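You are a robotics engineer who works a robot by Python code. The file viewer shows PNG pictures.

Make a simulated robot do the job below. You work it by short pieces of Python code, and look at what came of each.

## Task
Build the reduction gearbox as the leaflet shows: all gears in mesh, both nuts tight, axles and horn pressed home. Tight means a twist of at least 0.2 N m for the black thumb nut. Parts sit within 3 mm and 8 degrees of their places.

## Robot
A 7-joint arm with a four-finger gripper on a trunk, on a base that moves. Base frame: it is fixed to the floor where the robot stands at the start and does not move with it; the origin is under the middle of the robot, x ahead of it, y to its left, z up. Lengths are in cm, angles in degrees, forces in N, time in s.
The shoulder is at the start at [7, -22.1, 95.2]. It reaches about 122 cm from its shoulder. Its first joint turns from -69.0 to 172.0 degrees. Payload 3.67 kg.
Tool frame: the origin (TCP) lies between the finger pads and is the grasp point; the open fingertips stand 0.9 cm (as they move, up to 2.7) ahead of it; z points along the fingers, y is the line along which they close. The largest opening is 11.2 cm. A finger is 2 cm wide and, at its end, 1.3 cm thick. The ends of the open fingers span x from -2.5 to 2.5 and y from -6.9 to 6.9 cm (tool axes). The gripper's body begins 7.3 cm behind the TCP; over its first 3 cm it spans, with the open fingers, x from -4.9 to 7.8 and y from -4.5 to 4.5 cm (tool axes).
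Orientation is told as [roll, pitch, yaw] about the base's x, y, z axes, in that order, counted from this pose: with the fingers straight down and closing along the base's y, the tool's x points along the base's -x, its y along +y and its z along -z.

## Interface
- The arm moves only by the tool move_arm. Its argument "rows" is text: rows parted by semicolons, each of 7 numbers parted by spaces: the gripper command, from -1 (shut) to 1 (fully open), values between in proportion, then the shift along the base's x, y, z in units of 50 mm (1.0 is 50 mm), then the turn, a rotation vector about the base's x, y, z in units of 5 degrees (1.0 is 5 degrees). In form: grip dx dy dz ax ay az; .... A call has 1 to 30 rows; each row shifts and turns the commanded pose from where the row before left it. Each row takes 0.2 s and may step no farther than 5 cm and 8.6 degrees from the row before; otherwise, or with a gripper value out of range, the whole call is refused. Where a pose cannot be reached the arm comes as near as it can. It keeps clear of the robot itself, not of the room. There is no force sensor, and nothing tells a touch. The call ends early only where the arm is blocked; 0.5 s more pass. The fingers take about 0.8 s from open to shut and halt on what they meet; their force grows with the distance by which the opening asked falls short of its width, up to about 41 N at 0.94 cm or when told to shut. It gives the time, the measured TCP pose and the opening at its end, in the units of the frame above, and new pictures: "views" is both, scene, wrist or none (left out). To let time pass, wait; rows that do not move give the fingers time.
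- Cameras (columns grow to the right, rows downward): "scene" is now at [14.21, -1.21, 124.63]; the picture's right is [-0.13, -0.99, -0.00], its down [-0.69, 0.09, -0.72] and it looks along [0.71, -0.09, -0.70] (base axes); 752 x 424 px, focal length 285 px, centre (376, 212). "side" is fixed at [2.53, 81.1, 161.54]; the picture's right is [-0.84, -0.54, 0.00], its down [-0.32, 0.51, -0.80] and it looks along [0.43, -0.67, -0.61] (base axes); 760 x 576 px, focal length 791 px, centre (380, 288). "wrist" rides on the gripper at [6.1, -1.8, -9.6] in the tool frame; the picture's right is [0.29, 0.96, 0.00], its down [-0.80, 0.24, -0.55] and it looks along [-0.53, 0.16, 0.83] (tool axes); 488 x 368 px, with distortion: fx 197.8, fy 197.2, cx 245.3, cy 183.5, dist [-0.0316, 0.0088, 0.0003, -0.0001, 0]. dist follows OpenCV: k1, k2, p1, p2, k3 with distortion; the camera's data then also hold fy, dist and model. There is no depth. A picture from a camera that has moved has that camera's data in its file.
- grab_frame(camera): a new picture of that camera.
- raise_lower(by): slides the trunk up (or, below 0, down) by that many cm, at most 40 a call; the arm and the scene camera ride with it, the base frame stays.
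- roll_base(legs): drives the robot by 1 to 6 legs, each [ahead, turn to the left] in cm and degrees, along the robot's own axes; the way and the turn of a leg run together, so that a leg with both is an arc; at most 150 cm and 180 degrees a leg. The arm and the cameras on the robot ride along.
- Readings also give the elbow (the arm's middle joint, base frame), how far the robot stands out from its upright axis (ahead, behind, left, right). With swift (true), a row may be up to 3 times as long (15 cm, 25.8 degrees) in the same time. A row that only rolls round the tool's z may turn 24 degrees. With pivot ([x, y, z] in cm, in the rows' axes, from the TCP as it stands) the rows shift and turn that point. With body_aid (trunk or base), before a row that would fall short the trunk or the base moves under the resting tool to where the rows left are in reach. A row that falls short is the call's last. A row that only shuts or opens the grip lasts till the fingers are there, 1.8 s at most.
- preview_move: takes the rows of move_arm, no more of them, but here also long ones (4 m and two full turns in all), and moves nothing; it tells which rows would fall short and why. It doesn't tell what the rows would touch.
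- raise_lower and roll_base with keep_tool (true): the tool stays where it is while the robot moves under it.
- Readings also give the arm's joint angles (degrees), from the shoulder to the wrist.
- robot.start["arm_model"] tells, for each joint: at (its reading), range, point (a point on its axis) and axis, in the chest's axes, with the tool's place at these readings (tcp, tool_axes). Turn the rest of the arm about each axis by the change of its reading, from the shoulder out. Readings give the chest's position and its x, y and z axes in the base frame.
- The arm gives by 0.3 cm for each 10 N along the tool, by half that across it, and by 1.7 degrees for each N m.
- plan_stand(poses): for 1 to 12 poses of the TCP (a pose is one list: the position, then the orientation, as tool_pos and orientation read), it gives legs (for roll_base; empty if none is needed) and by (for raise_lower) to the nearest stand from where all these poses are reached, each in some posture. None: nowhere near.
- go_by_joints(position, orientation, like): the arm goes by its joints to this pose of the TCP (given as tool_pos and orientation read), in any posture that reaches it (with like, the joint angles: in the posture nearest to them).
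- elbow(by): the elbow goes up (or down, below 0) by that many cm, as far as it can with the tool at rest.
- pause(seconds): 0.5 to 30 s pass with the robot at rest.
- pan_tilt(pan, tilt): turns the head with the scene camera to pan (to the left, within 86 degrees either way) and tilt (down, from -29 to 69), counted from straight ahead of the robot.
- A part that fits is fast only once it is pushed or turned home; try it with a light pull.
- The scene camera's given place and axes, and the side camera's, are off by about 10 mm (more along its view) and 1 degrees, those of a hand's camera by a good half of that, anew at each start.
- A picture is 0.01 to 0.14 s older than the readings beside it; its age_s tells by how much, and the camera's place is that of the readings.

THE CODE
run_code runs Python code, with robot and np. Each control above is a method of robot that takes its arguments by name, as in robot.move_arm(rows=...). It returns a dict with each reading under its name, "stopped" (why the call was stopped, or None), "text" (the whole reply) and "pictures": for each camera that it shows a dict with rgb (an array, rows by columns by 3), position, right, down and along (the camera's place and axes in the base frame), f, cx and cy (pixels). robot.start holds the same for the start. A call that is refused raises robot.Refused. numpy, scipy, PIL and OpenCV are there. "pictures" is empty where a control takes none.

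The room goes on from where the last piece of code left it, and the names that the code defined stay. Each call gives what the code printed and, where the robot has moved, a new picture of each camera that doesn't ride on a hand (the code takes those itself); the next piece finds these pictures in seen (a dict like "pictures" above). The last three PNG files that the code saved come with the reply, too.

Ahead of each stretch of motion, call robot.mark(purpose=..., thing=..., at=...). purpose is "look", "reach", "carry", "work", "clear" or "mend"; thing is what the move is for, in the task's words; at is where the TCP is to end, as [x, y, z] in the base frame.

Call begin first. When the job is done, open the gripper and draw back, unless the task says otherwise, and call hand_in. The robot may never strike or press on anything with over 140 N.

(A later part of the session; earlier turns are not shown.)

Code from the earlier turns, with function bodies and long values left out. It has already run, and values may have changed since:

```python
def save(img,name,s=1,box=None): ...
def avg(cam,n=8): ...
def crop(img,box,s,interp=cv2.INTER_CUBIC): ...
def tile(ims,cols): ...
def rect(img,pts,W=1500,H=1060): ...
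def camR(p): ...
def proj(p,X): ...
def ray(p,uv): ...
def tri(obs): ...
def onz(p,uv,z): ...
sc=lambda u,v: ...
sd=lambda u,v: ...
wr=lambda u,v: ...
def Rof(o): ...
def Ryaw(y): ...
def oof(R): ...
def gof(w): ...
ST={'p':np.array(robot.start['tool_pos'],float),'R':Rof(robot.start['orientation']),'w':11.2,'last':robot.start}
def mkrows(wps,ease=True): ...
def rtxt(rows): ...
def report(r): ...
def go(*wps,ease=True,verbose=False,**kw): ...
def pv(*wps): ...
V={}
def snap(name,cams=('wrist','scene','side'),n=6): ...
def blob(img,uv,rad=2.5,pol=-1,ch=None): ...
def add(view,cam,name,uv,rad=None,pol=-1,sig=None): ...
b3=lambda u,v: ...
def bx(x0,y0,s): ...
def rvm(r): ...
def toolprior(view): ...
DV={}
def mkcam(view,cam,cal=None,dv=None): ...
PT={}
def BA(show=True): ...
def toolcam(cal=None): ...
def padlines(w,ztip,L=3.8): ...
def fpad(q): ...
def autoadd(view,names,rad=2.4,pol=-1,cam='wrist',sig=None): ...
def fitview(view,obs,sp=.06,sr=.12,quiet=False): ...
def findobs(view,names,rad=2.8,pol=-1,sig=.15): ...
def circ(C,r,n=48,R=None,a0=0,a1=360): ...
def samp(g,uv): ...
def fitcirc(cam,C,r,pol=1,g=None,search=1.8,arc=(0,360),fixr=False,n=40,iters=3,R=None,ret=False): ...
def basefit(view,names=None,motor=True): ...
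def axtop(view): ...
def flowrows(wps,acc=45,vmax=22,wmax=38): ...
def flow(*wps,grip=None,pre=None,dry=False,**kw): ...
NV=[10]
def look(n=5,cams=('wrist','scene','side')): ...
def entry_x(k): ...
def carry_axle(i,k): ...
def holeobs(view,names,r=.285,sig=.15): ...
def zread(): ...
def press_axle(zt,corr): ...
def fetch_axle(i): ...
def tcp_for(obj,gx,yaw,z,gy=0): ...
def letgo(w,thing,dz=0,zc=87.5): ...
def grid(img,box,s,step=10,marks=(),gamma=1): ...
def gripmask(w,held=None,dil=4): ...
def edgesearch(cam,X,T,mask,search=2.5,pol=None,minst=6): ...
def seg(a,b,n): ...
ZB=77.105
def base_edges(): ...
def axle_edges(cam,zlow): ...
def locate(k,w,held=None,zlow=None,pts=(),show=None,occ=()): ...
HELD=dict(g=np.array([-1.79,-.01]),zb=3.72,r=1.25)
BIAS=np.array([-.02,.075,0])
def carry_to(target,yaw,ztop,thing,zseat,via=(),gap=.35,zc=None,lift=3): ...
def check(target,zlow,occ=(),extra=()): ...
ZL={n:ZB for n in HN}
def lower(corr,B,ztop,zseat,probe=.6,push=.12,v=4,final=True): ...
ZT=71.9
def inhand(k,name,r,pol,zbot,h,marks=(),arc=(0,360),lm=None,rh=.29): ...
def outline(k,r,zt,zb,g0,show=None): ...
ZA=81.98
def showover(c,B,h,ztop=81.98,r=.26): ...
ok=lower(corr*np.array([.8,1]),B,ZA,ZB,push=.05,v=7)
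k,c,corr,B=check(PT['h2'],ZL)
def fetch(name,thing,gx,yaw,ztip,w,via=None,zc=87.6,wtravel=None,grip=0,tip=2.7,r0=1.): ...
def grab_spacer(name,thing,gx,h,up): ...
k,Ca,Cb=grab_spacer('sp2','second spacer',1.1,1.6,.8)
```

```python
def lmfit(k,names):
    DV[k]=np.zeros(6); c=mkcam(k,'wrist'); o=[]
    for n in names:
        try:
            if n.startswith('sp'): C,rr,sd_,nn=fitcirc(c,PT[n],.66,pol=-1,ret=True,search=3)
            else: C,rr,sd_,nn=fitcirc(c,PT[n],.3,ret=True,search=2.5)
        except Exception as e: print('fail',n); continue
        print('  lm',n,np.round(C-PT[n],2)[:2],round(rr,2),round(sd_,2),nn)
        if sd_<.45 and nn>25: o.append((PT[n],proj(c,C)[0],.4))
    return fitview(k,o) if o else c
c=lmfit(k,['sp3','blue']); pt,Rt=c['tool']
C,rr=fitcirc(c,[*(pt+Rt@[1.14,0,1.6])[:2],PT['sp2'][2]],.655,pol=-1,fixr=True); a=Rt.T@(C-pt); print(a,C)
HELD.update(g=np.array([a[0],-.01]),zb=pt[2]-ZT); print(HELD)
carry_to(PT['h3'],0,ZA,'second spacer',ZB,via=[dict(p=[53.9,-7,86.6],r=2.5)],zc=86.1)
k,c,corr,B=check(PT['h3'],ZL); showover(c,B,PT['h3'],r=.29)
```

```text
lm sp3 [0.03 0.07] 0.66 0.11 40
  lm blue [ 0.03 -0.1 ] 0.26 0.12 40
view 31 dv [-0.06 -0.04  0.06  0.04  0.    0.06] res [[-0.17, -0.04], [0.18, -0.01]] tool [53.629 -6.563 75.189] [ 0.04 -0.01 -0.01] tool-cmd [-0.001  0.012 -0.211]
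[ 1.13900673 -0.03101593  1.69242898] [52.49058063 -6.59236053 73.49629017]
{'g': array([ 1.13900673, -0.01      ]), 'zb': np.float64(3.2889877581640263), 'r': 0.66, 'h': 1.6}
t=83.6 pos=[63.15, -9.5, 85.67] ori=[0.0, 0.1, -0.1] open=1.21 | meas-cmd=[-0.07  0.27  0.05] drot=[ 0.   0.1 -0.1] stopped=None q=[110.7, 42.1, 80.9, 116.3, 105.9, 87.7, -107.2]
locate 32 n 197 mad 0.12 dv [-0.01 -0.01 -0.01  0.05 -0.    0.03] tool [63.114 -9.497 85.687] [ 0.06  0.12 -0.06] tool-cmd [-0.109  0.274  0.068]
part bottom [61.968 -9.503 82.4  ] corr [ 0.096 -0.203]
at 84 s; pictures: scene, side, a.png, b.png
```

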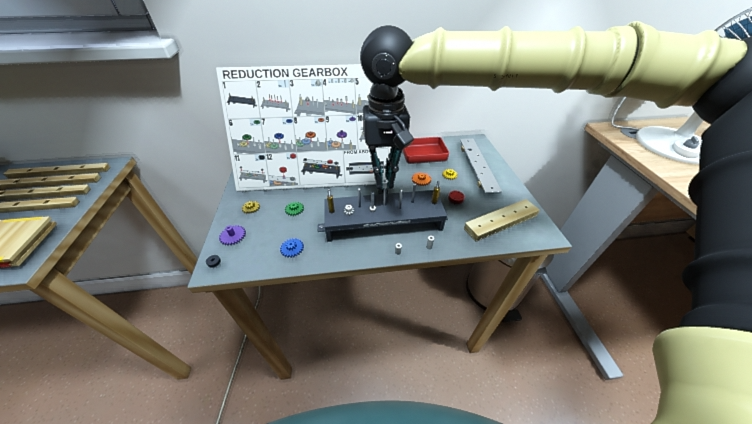

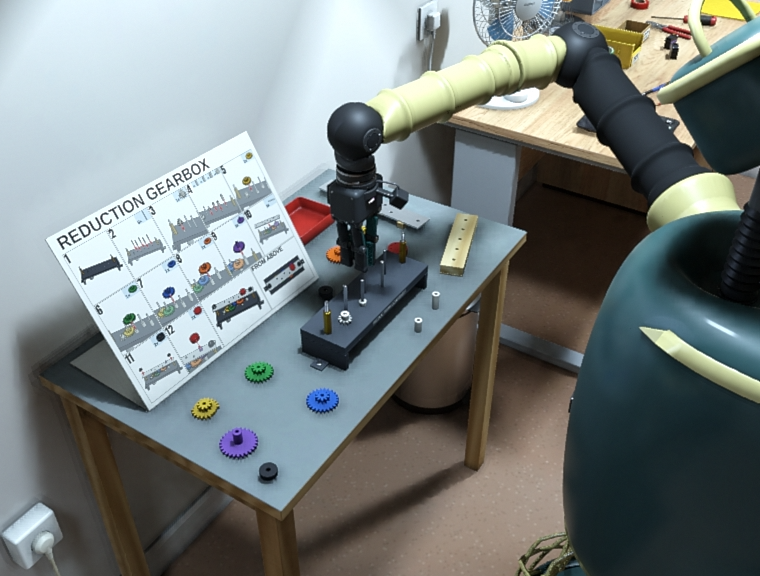

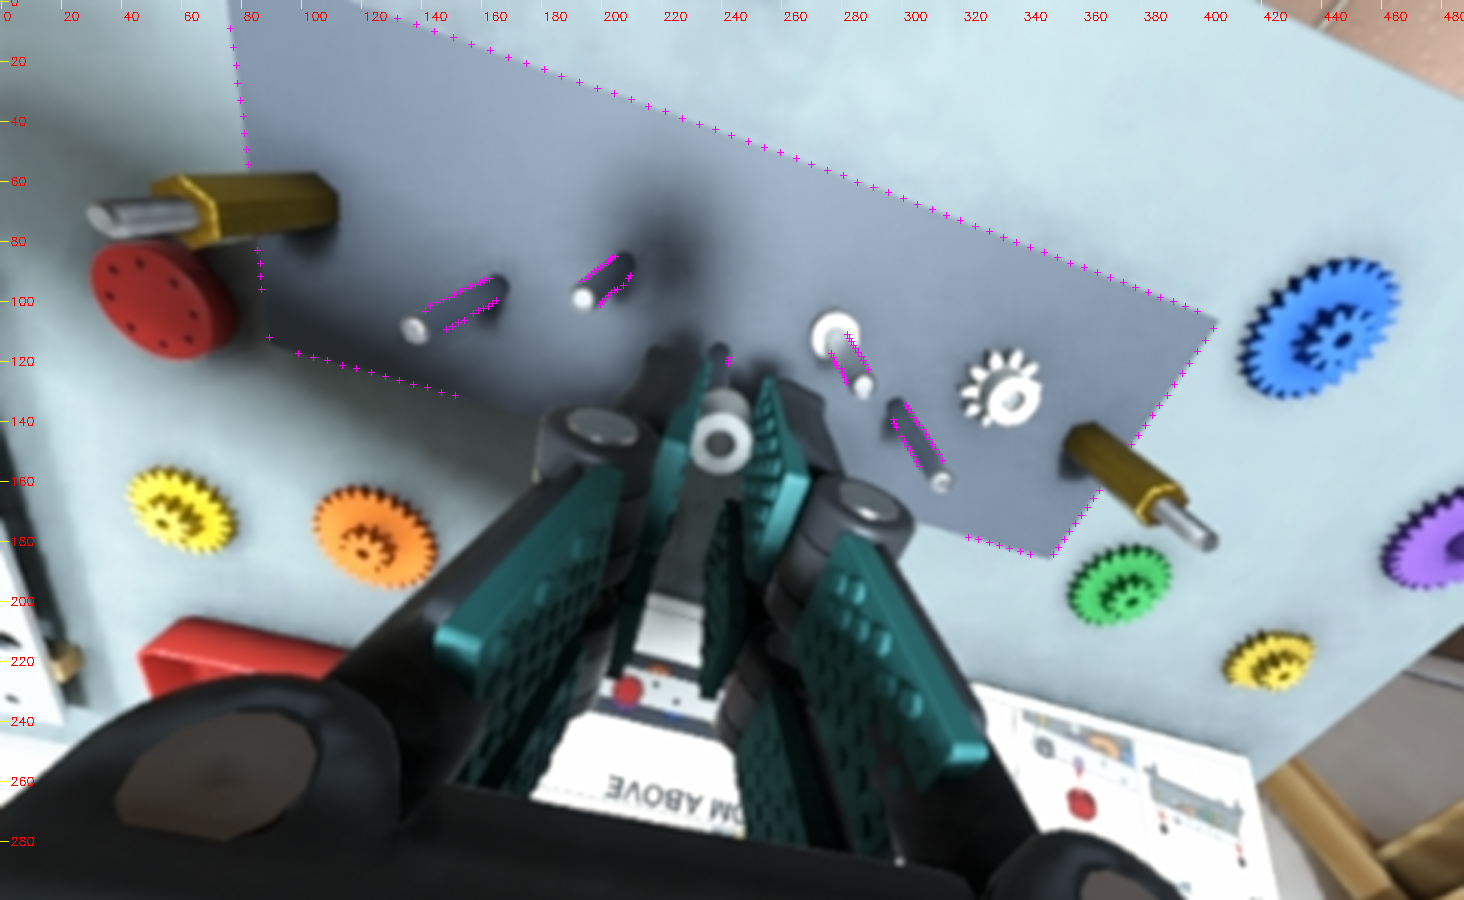

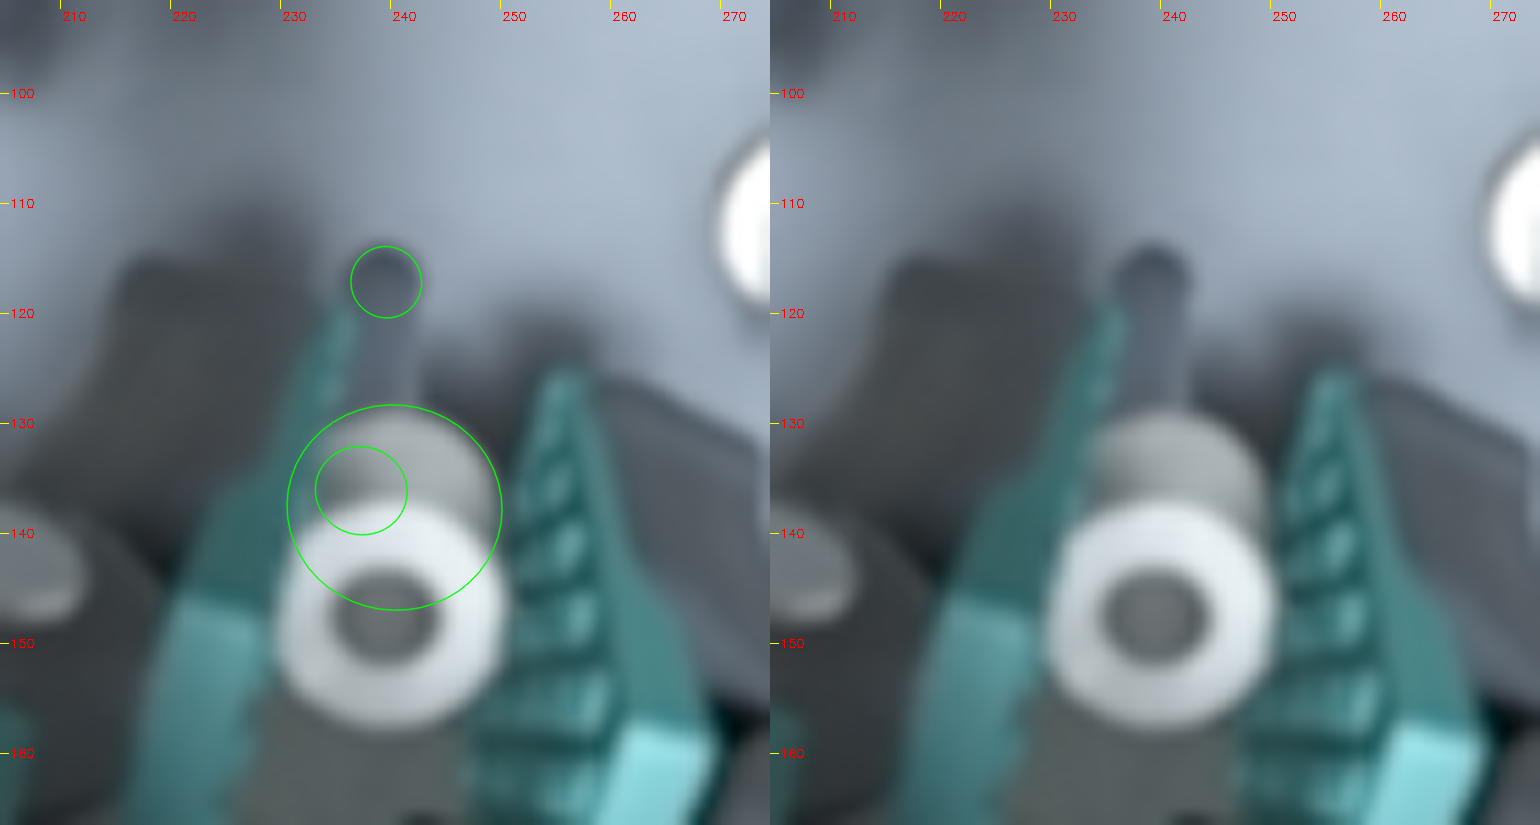

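```python
def refit_hand(k,r=.32,pol=1):
    cam=dict(toolcam()); cam['rgb']=V[k]['wrist']['rgb']
    C,rr,sd_,nn=fitcirc(cam,[*HELD['g'],HELD['zb']-HELD['h']],r,pol=pol,ret=True); print('in hand now',np.round(C,3),round(rr,3),round(sd_,2),nn)
    return C,sd_
C,_=refit_hand(k); HELD['g']=C[:2]
pt,Rt=c['tool']; B=pt+Rt@np.r_[HELD['g'],HELD['zb']]; corr=PT['h3'][:2]-B[:2]; print(corr)
go(dict(p=ST['p']+[corr[0]*.75,corr[1]*.75,-.2],v=2))
k,c,corr,B=check(PT['h3'],ZL); showover(c,B,PT['h3'],r=.29)
```

```text
in hand now [ 1.122 -0.003  1.689] 0.302 0.08 40
[ 0.07874557 -0.21052237]
t=84.3 pos=[63.37, -9.7, 85.41] ori=[0.1, 0.2, -0.1] open=1.21 | meas-cmd=[ 0.09  0.23 -0.01] drot=[ 0.1  0.2 -0.1] stopped=None q=[110.5, 42.3, 80.8, 116.4, 105.7, 87.6, -107.3]
locate 33 n 194 mad 0.1 dv [-0.13 -0.01  0.03  0.01 -0.04  0.02] tool [63.196 -9.716 85.444] [ 0.1   0.13 -0.08] tool-cmd [-0.085  0.213  0.025]
part bottom [62.067 -9.712 82.158] corr [-0.003  0.005]
at 84 s; pictures: scene, side, a.png, b.png
```

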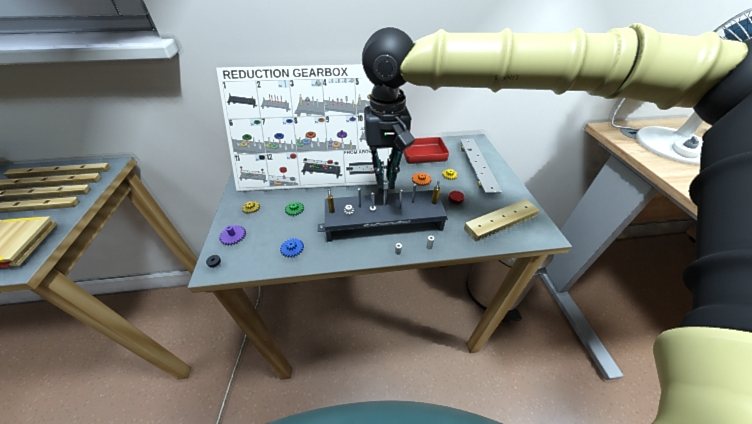

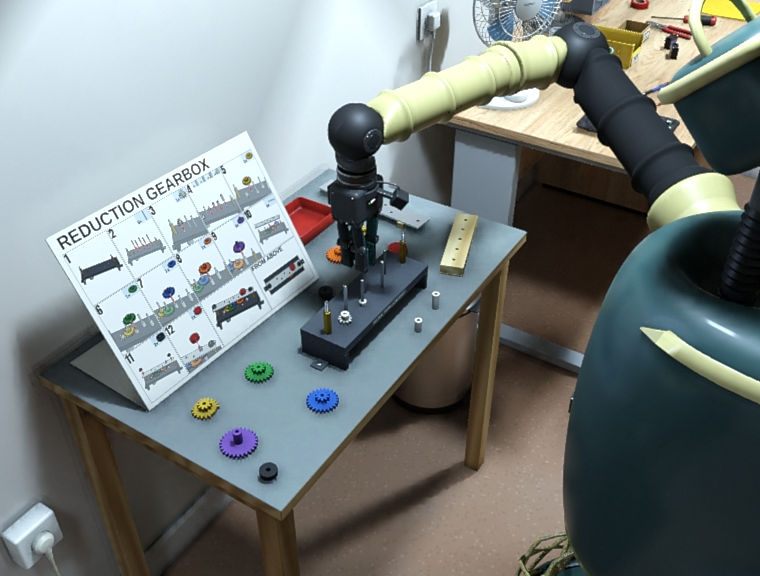

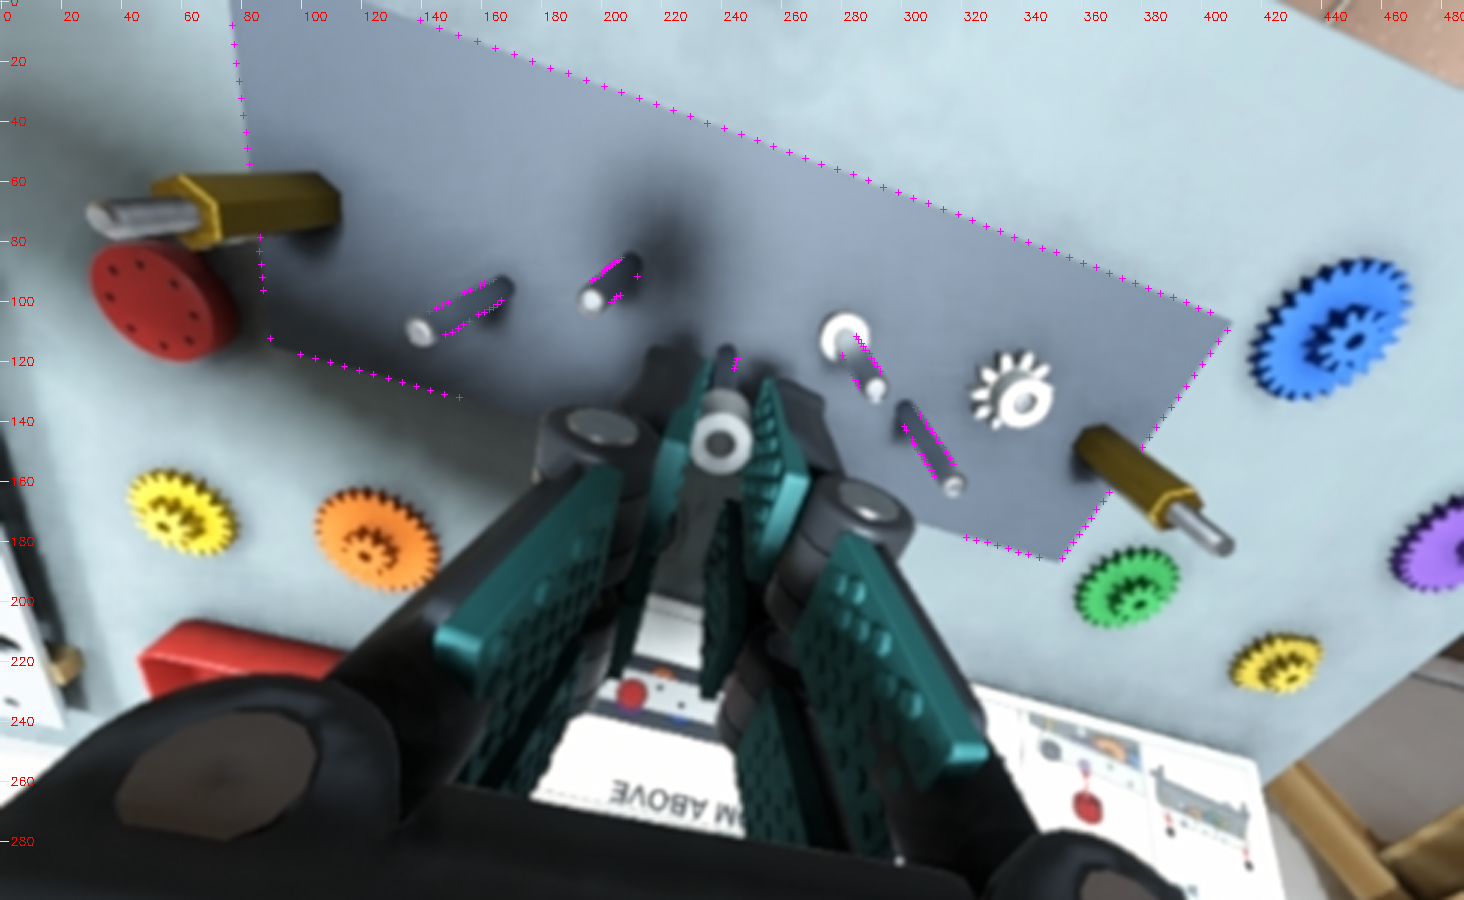

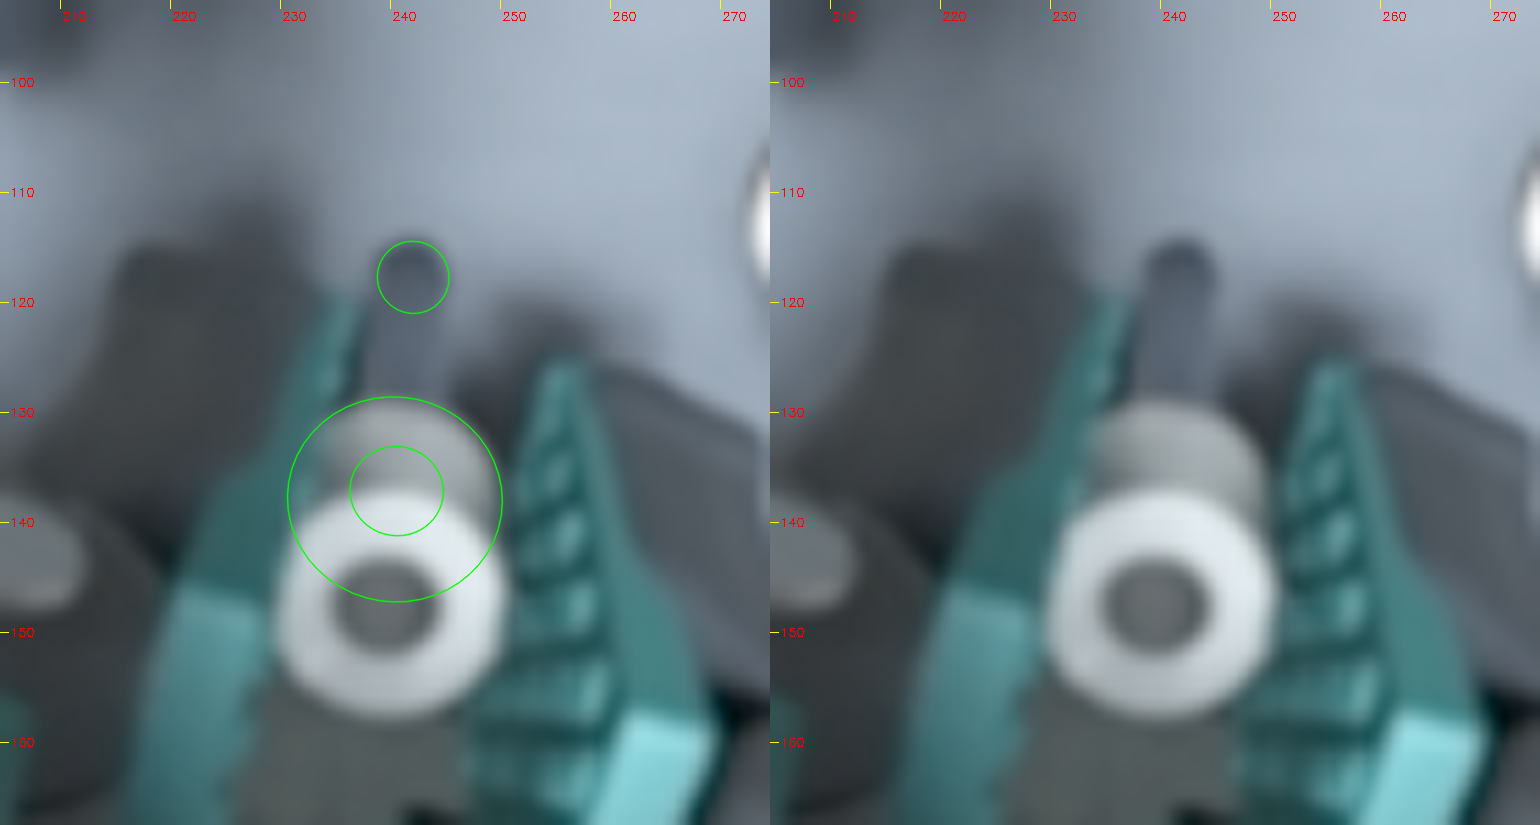

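```python
def lower(corr,B,ztop,zseat,probe=.6,push=.05,v=7,final=True):
    p=ST['p'].copy(); p[:2]+=corr; off=p[2]-B[2]
    kk=str(NV[0]); b3_=mkcam(kk,'wrist')['tool'][0]-V[kk]['cmd'][0]; b=b3_[2]
    wps=([dict(p=p-[0,0,.05],v=2)] if np.linalg.norm(corr)>.03 else [])+[dict(p=[p[0],p[1],ztop-probe+off],v=2.5)]
    go(*wps,ease=False)
    give=zread()-ST['p'][2]-b
    if give>.3: print('BLOCKED give',give); return False
    if final:
        p[:2]+=.6*(b3_-BIAS)[:2]
        go(dict(p=[p[0],p[1],zseat-push+off],v=v))
        print('give at seat',round(zread()-ST['p'][2]-b,2),'part bottom z',round(zread()-HELD['zb'],2))
        return abs(zread()-HELD['zb']-zseat)<.25
    return True
ok=lower(corr,B,ZA,ZB); print(ok)
k,c,corr,B=check(PT['h3'],ZL); C,_=refit_hand(k) if False else (0,0); showover(c,B,PT['h3'],r=.29)
save(grid(c['rgb'],(170,90,330,210),6),'c.png')
def spacer_to_hover(name,thing,gx,h,up,lms,hole):
    k=fetch(name,thing,gx,0,ZT+up,2.3,zc=max(86.0,0))
    assert 1.1<ST['last']['opening']<1.45
    c=lmfit(k,lms); pt,Rt=c['tool']
    HELD.update(g=np.array([(Rt.T@(PT[name]-pt))[0],-.01]),zb=pt[2]-ZT,h=h,r=.66); print(HELD)
    p=ST['p']; zc=82.9+HELD['zb']
    carry_to(PT[hole],0,ZA,thing,ZB,via=[dict(p=[p[0]+.3,p[1],zc+.4],r=2.5)],zc=zc)
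    k=look(6); C,sd_=refit_hand(k)
    if sd_<.25 and np.linalg.norm(C[:2]-HELD['g'])<.2: HELD['g']=C[:2]
    k,c,corr,B=check(PT[hole],ZL); showover(c,B,PT[hole],r=.29)
    return k,c,corr,B
if ok:
    ZL['h3']=78.75
    letgo(1.9,'second spacer',zc=86)
    k,c,corr,B=spacer_to_hover('sp3','third spacer',1.4,2.4,1.45,['sp4'],'h4')
```

```text
t=85.0 pos=[63.05, -9.68, 84.77] ori=[0.2, 0.0, -0.3] open=1.21 | meas-cmd=[-0.23  0.24  0.13] drot=[ 0.2 -0.  -0.3] stopped=None q=[110.1, 42.4, 80.4, 116.6, 105.3, 87.0, -107.3]
t=86.5 pos=[63.2, -9.73, 80.36] ori=[0.3, 0.0, -0.3] open=1.21 | meas-cmd=[-0.04  0.11  0.04] drot=[ 0.3 -0.  -0.3] stopped=None q=[107.8, 42.5, 78.2, 117.7, 102.0, 84.1, -106.6]
give at seat 0.02 part bottom z 77.07
True
locate 34 n 175 mad 0.12 dv [ 0.02 -0.    0.08 -0.02  0.02  0.14] tool [63.181 -9.749 80.442] [ 0.26  0.11 -0.1 ] tool-cmd [-0.058  0.092  0.125]
part bottom [62.053 -9.735 77.155] corr [0.011 0.029]
t=90.2 pos=[53.46, -11.24, 75.92] ori=[0.0, -0.1, -0.3] open=1.25 | meas-cmd=[ 0.02  0.08 -0.13] drot=[-0.  -0.1 -0.3] stopped=None q=[106.3, 47.3, 76.4, 131.6, 97.2, 81.5, -97.3]
  lm sp4 [-0.03 -0.01] 0.66 0.12 40
view 35 dv [ 0.02  0.01  0.   -0.   -0.    0.01] res [[0.01, 0.05]] tool [ 53.463 -11.304  75.973] [ 0.08 -0.02 -0.21] tool-cmd [ 0.023  0.021 -0.077]
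{'g': array([ 1.44402528, -0.01      ]), 'zb': np.float64(4.0731125735176335), 'r': 0.66, 'h': 2.4}
t=92.1 pos=[61.94, -12.99, 86.45] ori=[0.0, -0.1, -0.2] open=1.25 | meas-cmd=[0.   0.01 0.05] drot=[-0.  -0.1 -0.2] stopped=None q=[111.8, 46.2, 80.8, 118.8, 106.3, 88.6, -108.6]
in hand now [ 1.486 -0.015  1.673] 0.299 0.08 40
locate 37 n 172 mad 0.19 dv [-0.    0.1  -0.02 -0.09 -0.04 -0.  ] tool [ 61.925 -12.862  86.456] [-0.   -0.1  -0.18] tool-cmd [-0.012  0.143  0.053]
part bottom [ 60.447 -12.872  82.38 ] corr [ 0.026 -0.068]
at 92 s; pictures: scene, side, c.png, a.png, b.png
```

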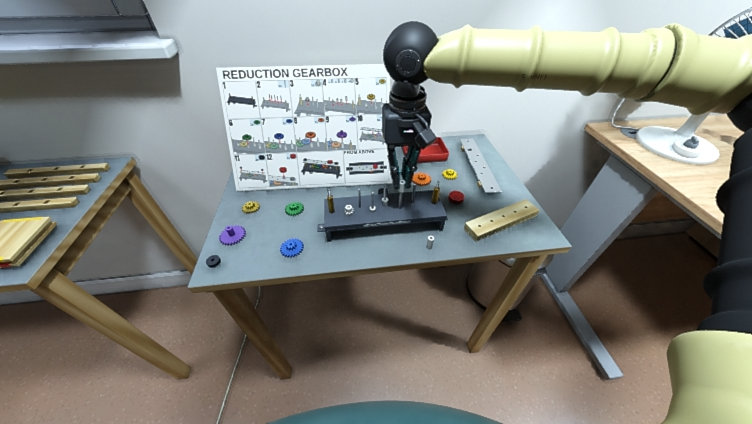

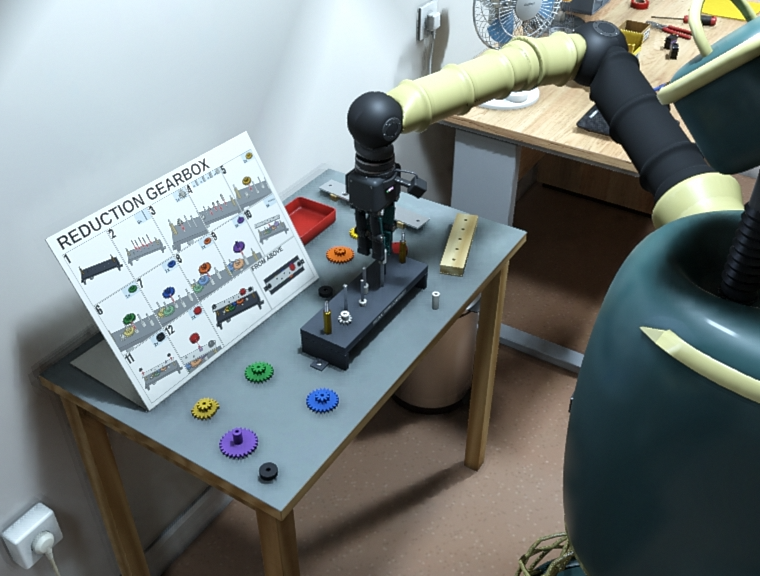

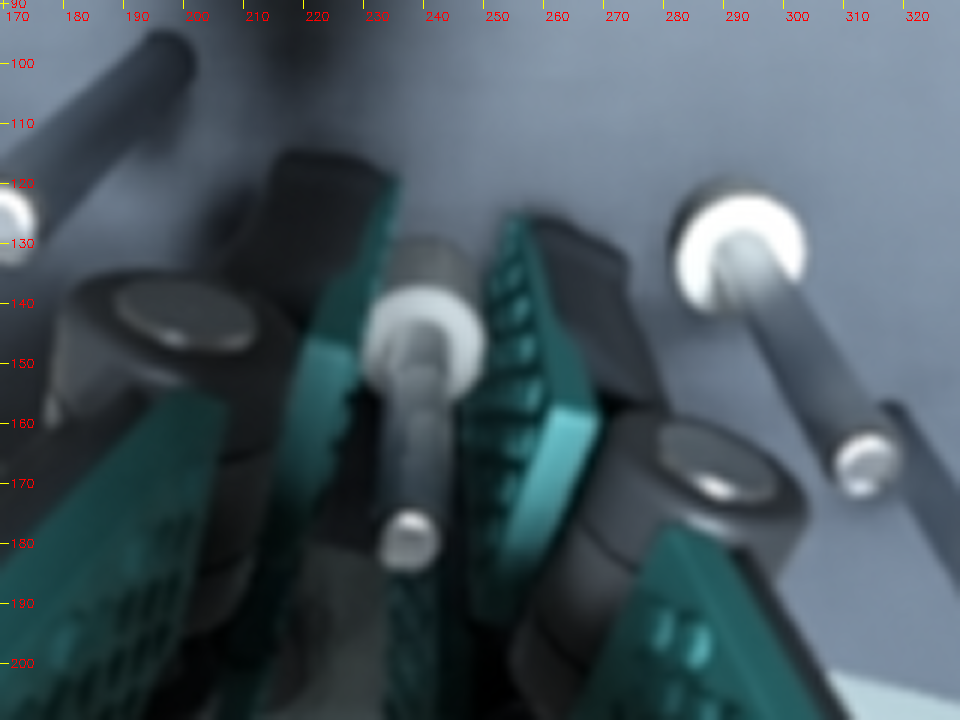

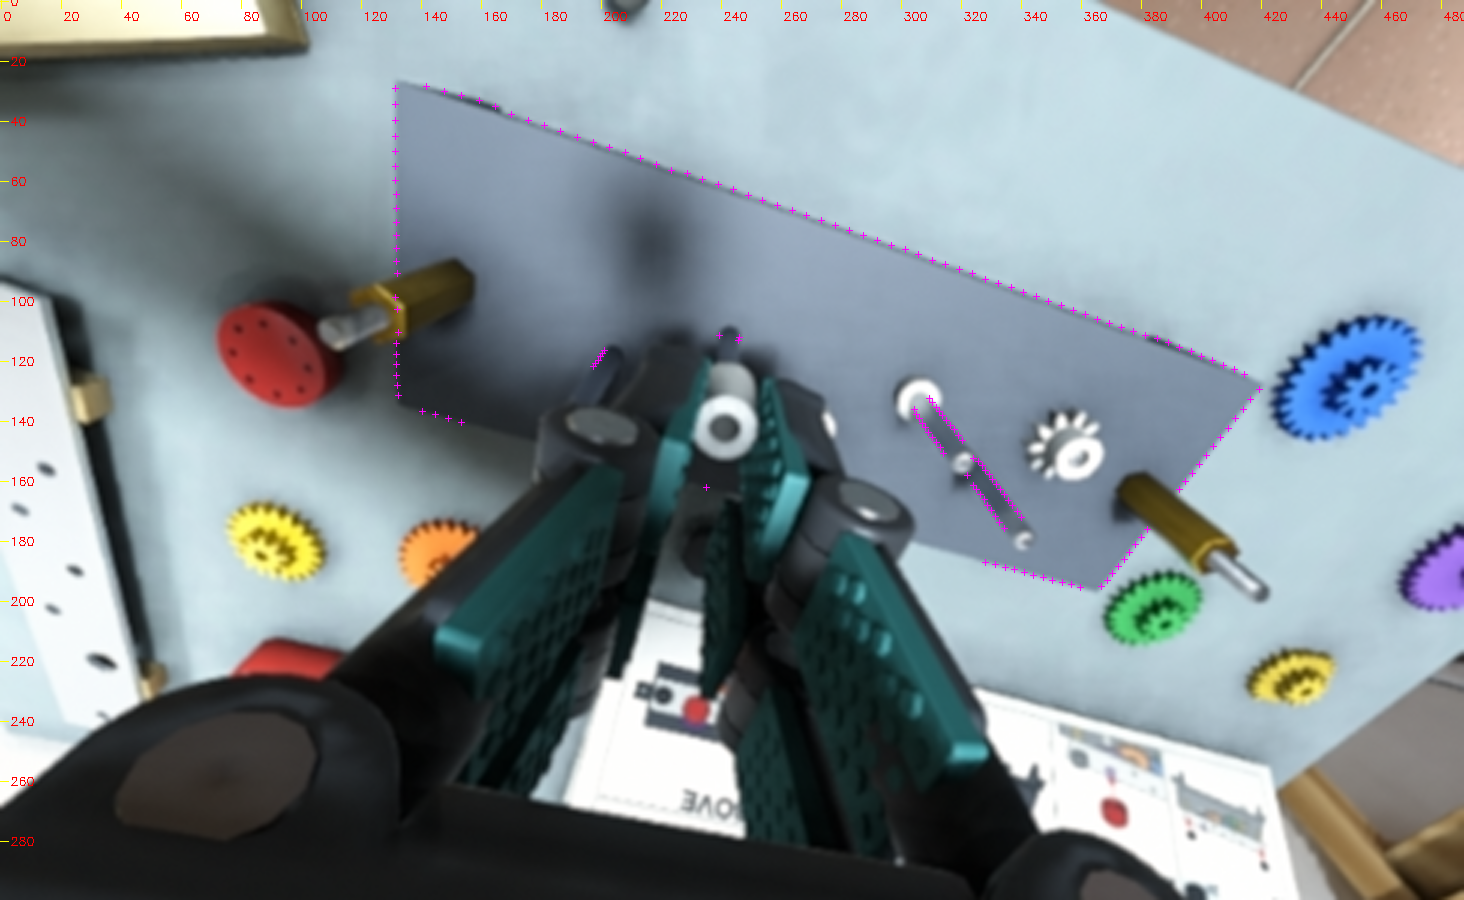

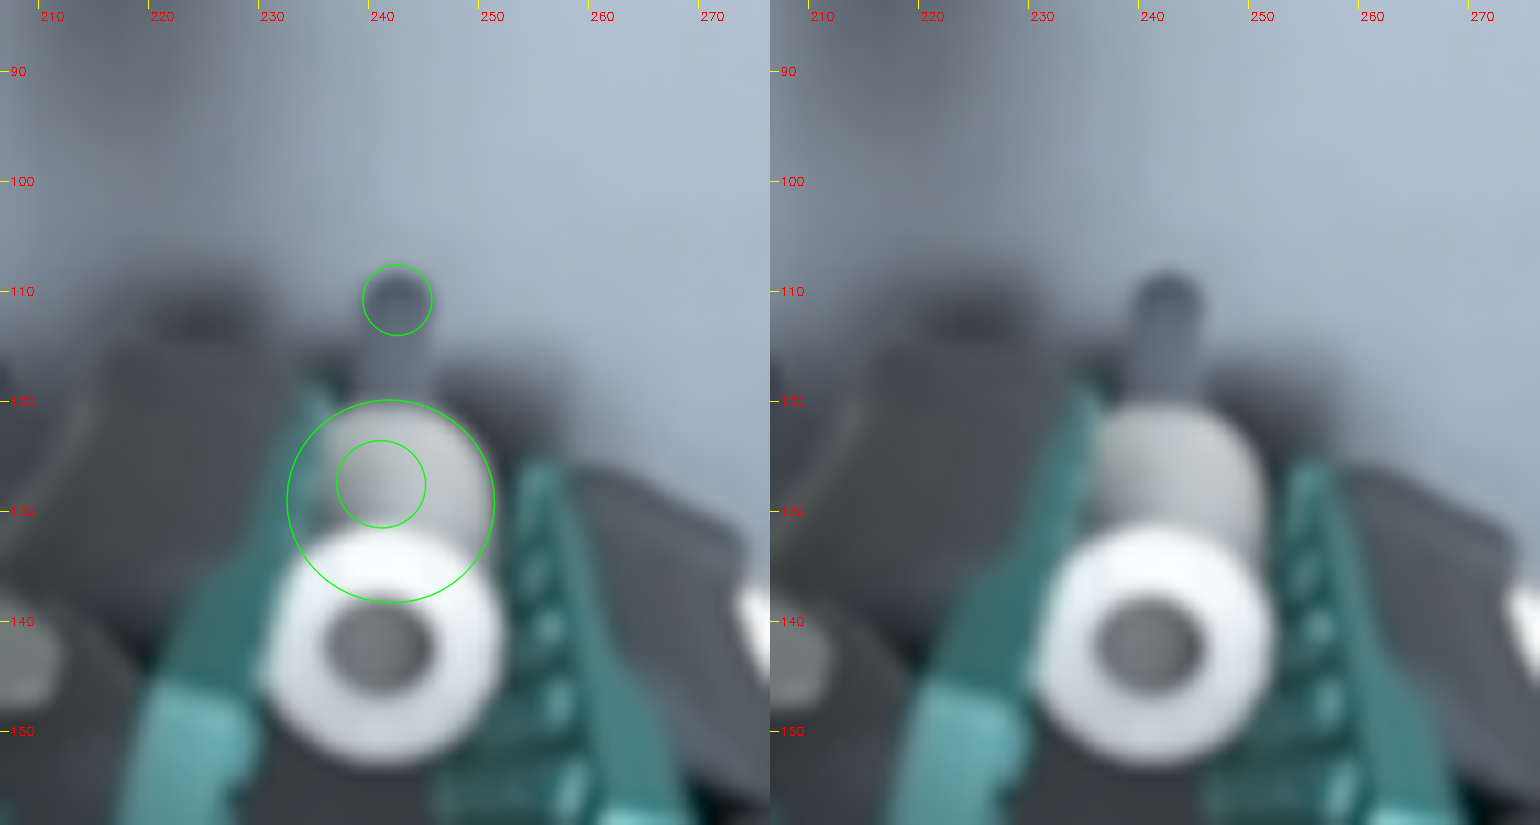

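```python
ok=lower(np.array([.06,-.055]),B,ZA,ZB); print(ok)
k,c,corr,B=check(PT['h4'],ZL)
save(grid(c['rgb'],(170,90,330,210),6),'c.png')
if ok:
    ZL['h4']=79.55
    letgo(1.9,'third spacer',zc=86)
    k,c,corr,B=spacer_to_hover('sp4','longest spacer',1.15,3.2,2.1,[],'h5')
```

```text
t=93.0 pos=[62.02, -13.0, 85.37] ori=[0.1, 0.3, -0.2] open=1.25 | meas-cmd=[ 0.02  0.06 -0.03] drot=[ 0.1  0.3 -0.2] stopped=None q=[111.2, 46.2, 80.2, 118.8, 105.8, 88.1, -108.7]
t=94.5 pos=[61.97, -12.98, 81.16] ori=[0.2, 0.0, -0.3] open=1.25 | meas-cmd=[-0.03  0.04  0.08] drot=[ 0.2 -0.  -0.3] stopped=None q=[108.2, 46.6, 78.9, 120.1, 102.0, 85.6, -107.8]
give at seat 0.03 part bottom z 77.09
True
locate 38 n 145 mad 0.13 dv [-0.01  0.15  0.12 -0.27  0.01 -0.03] tool [ 61.998 -12.881  81.287] [-0.05  0.03 -0.3 ] tool-cmd [-0.004  0.138  0.209]
part bottom [ 60.51  -12.891  77.215] corr [-0.037 -0.048]
t=97.9 pos=[53.87, -18.53, 76.71] ori=[0.0, 0.0, -0.2] open=1.28 | meas-cmd=[ 0.12 -0.05  0.01] drot=[ 0.   0.  -0.2] stopped=None q=[107.3, 56.5, 76.3, 132.4, 97.5, 84.2, -105.4]
{'g': array([ 1.35136436, -0.01      ]), 'zb': np.float64(4.847962187137313), 'r': 0.66, 'h': 3.2}
t=99.7 pos=[63.46, -16.32, 87.16] ori=[0.0, 0.0, -0.2] open=1.28 | meas-cmd=[ 0.02  0.01 -0.02] drot=[ 0.   0.  -0.2] stopped=None q=[112.3, 48.9, 80.2, 116.9, 106.1, 89.9, -113.0]
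in hand now [ 1.316 -0.014  1.648] 0.301 0.08 40
locate 41 n 198 mad 0.16 dv [-0.06 -0.02  0.06  0.05  0.04 -0.07] tool [ 63.493 -16.32   87.229] [ 0.1   0.02 -0.22] tool-cmd [0.053 0.01  0.051]
part bottom [ 62.175 -16.32   82.381] corr [-0.106  0.055]
at 100 s; pictures: scene, side, c.png, a.png, b.png
```

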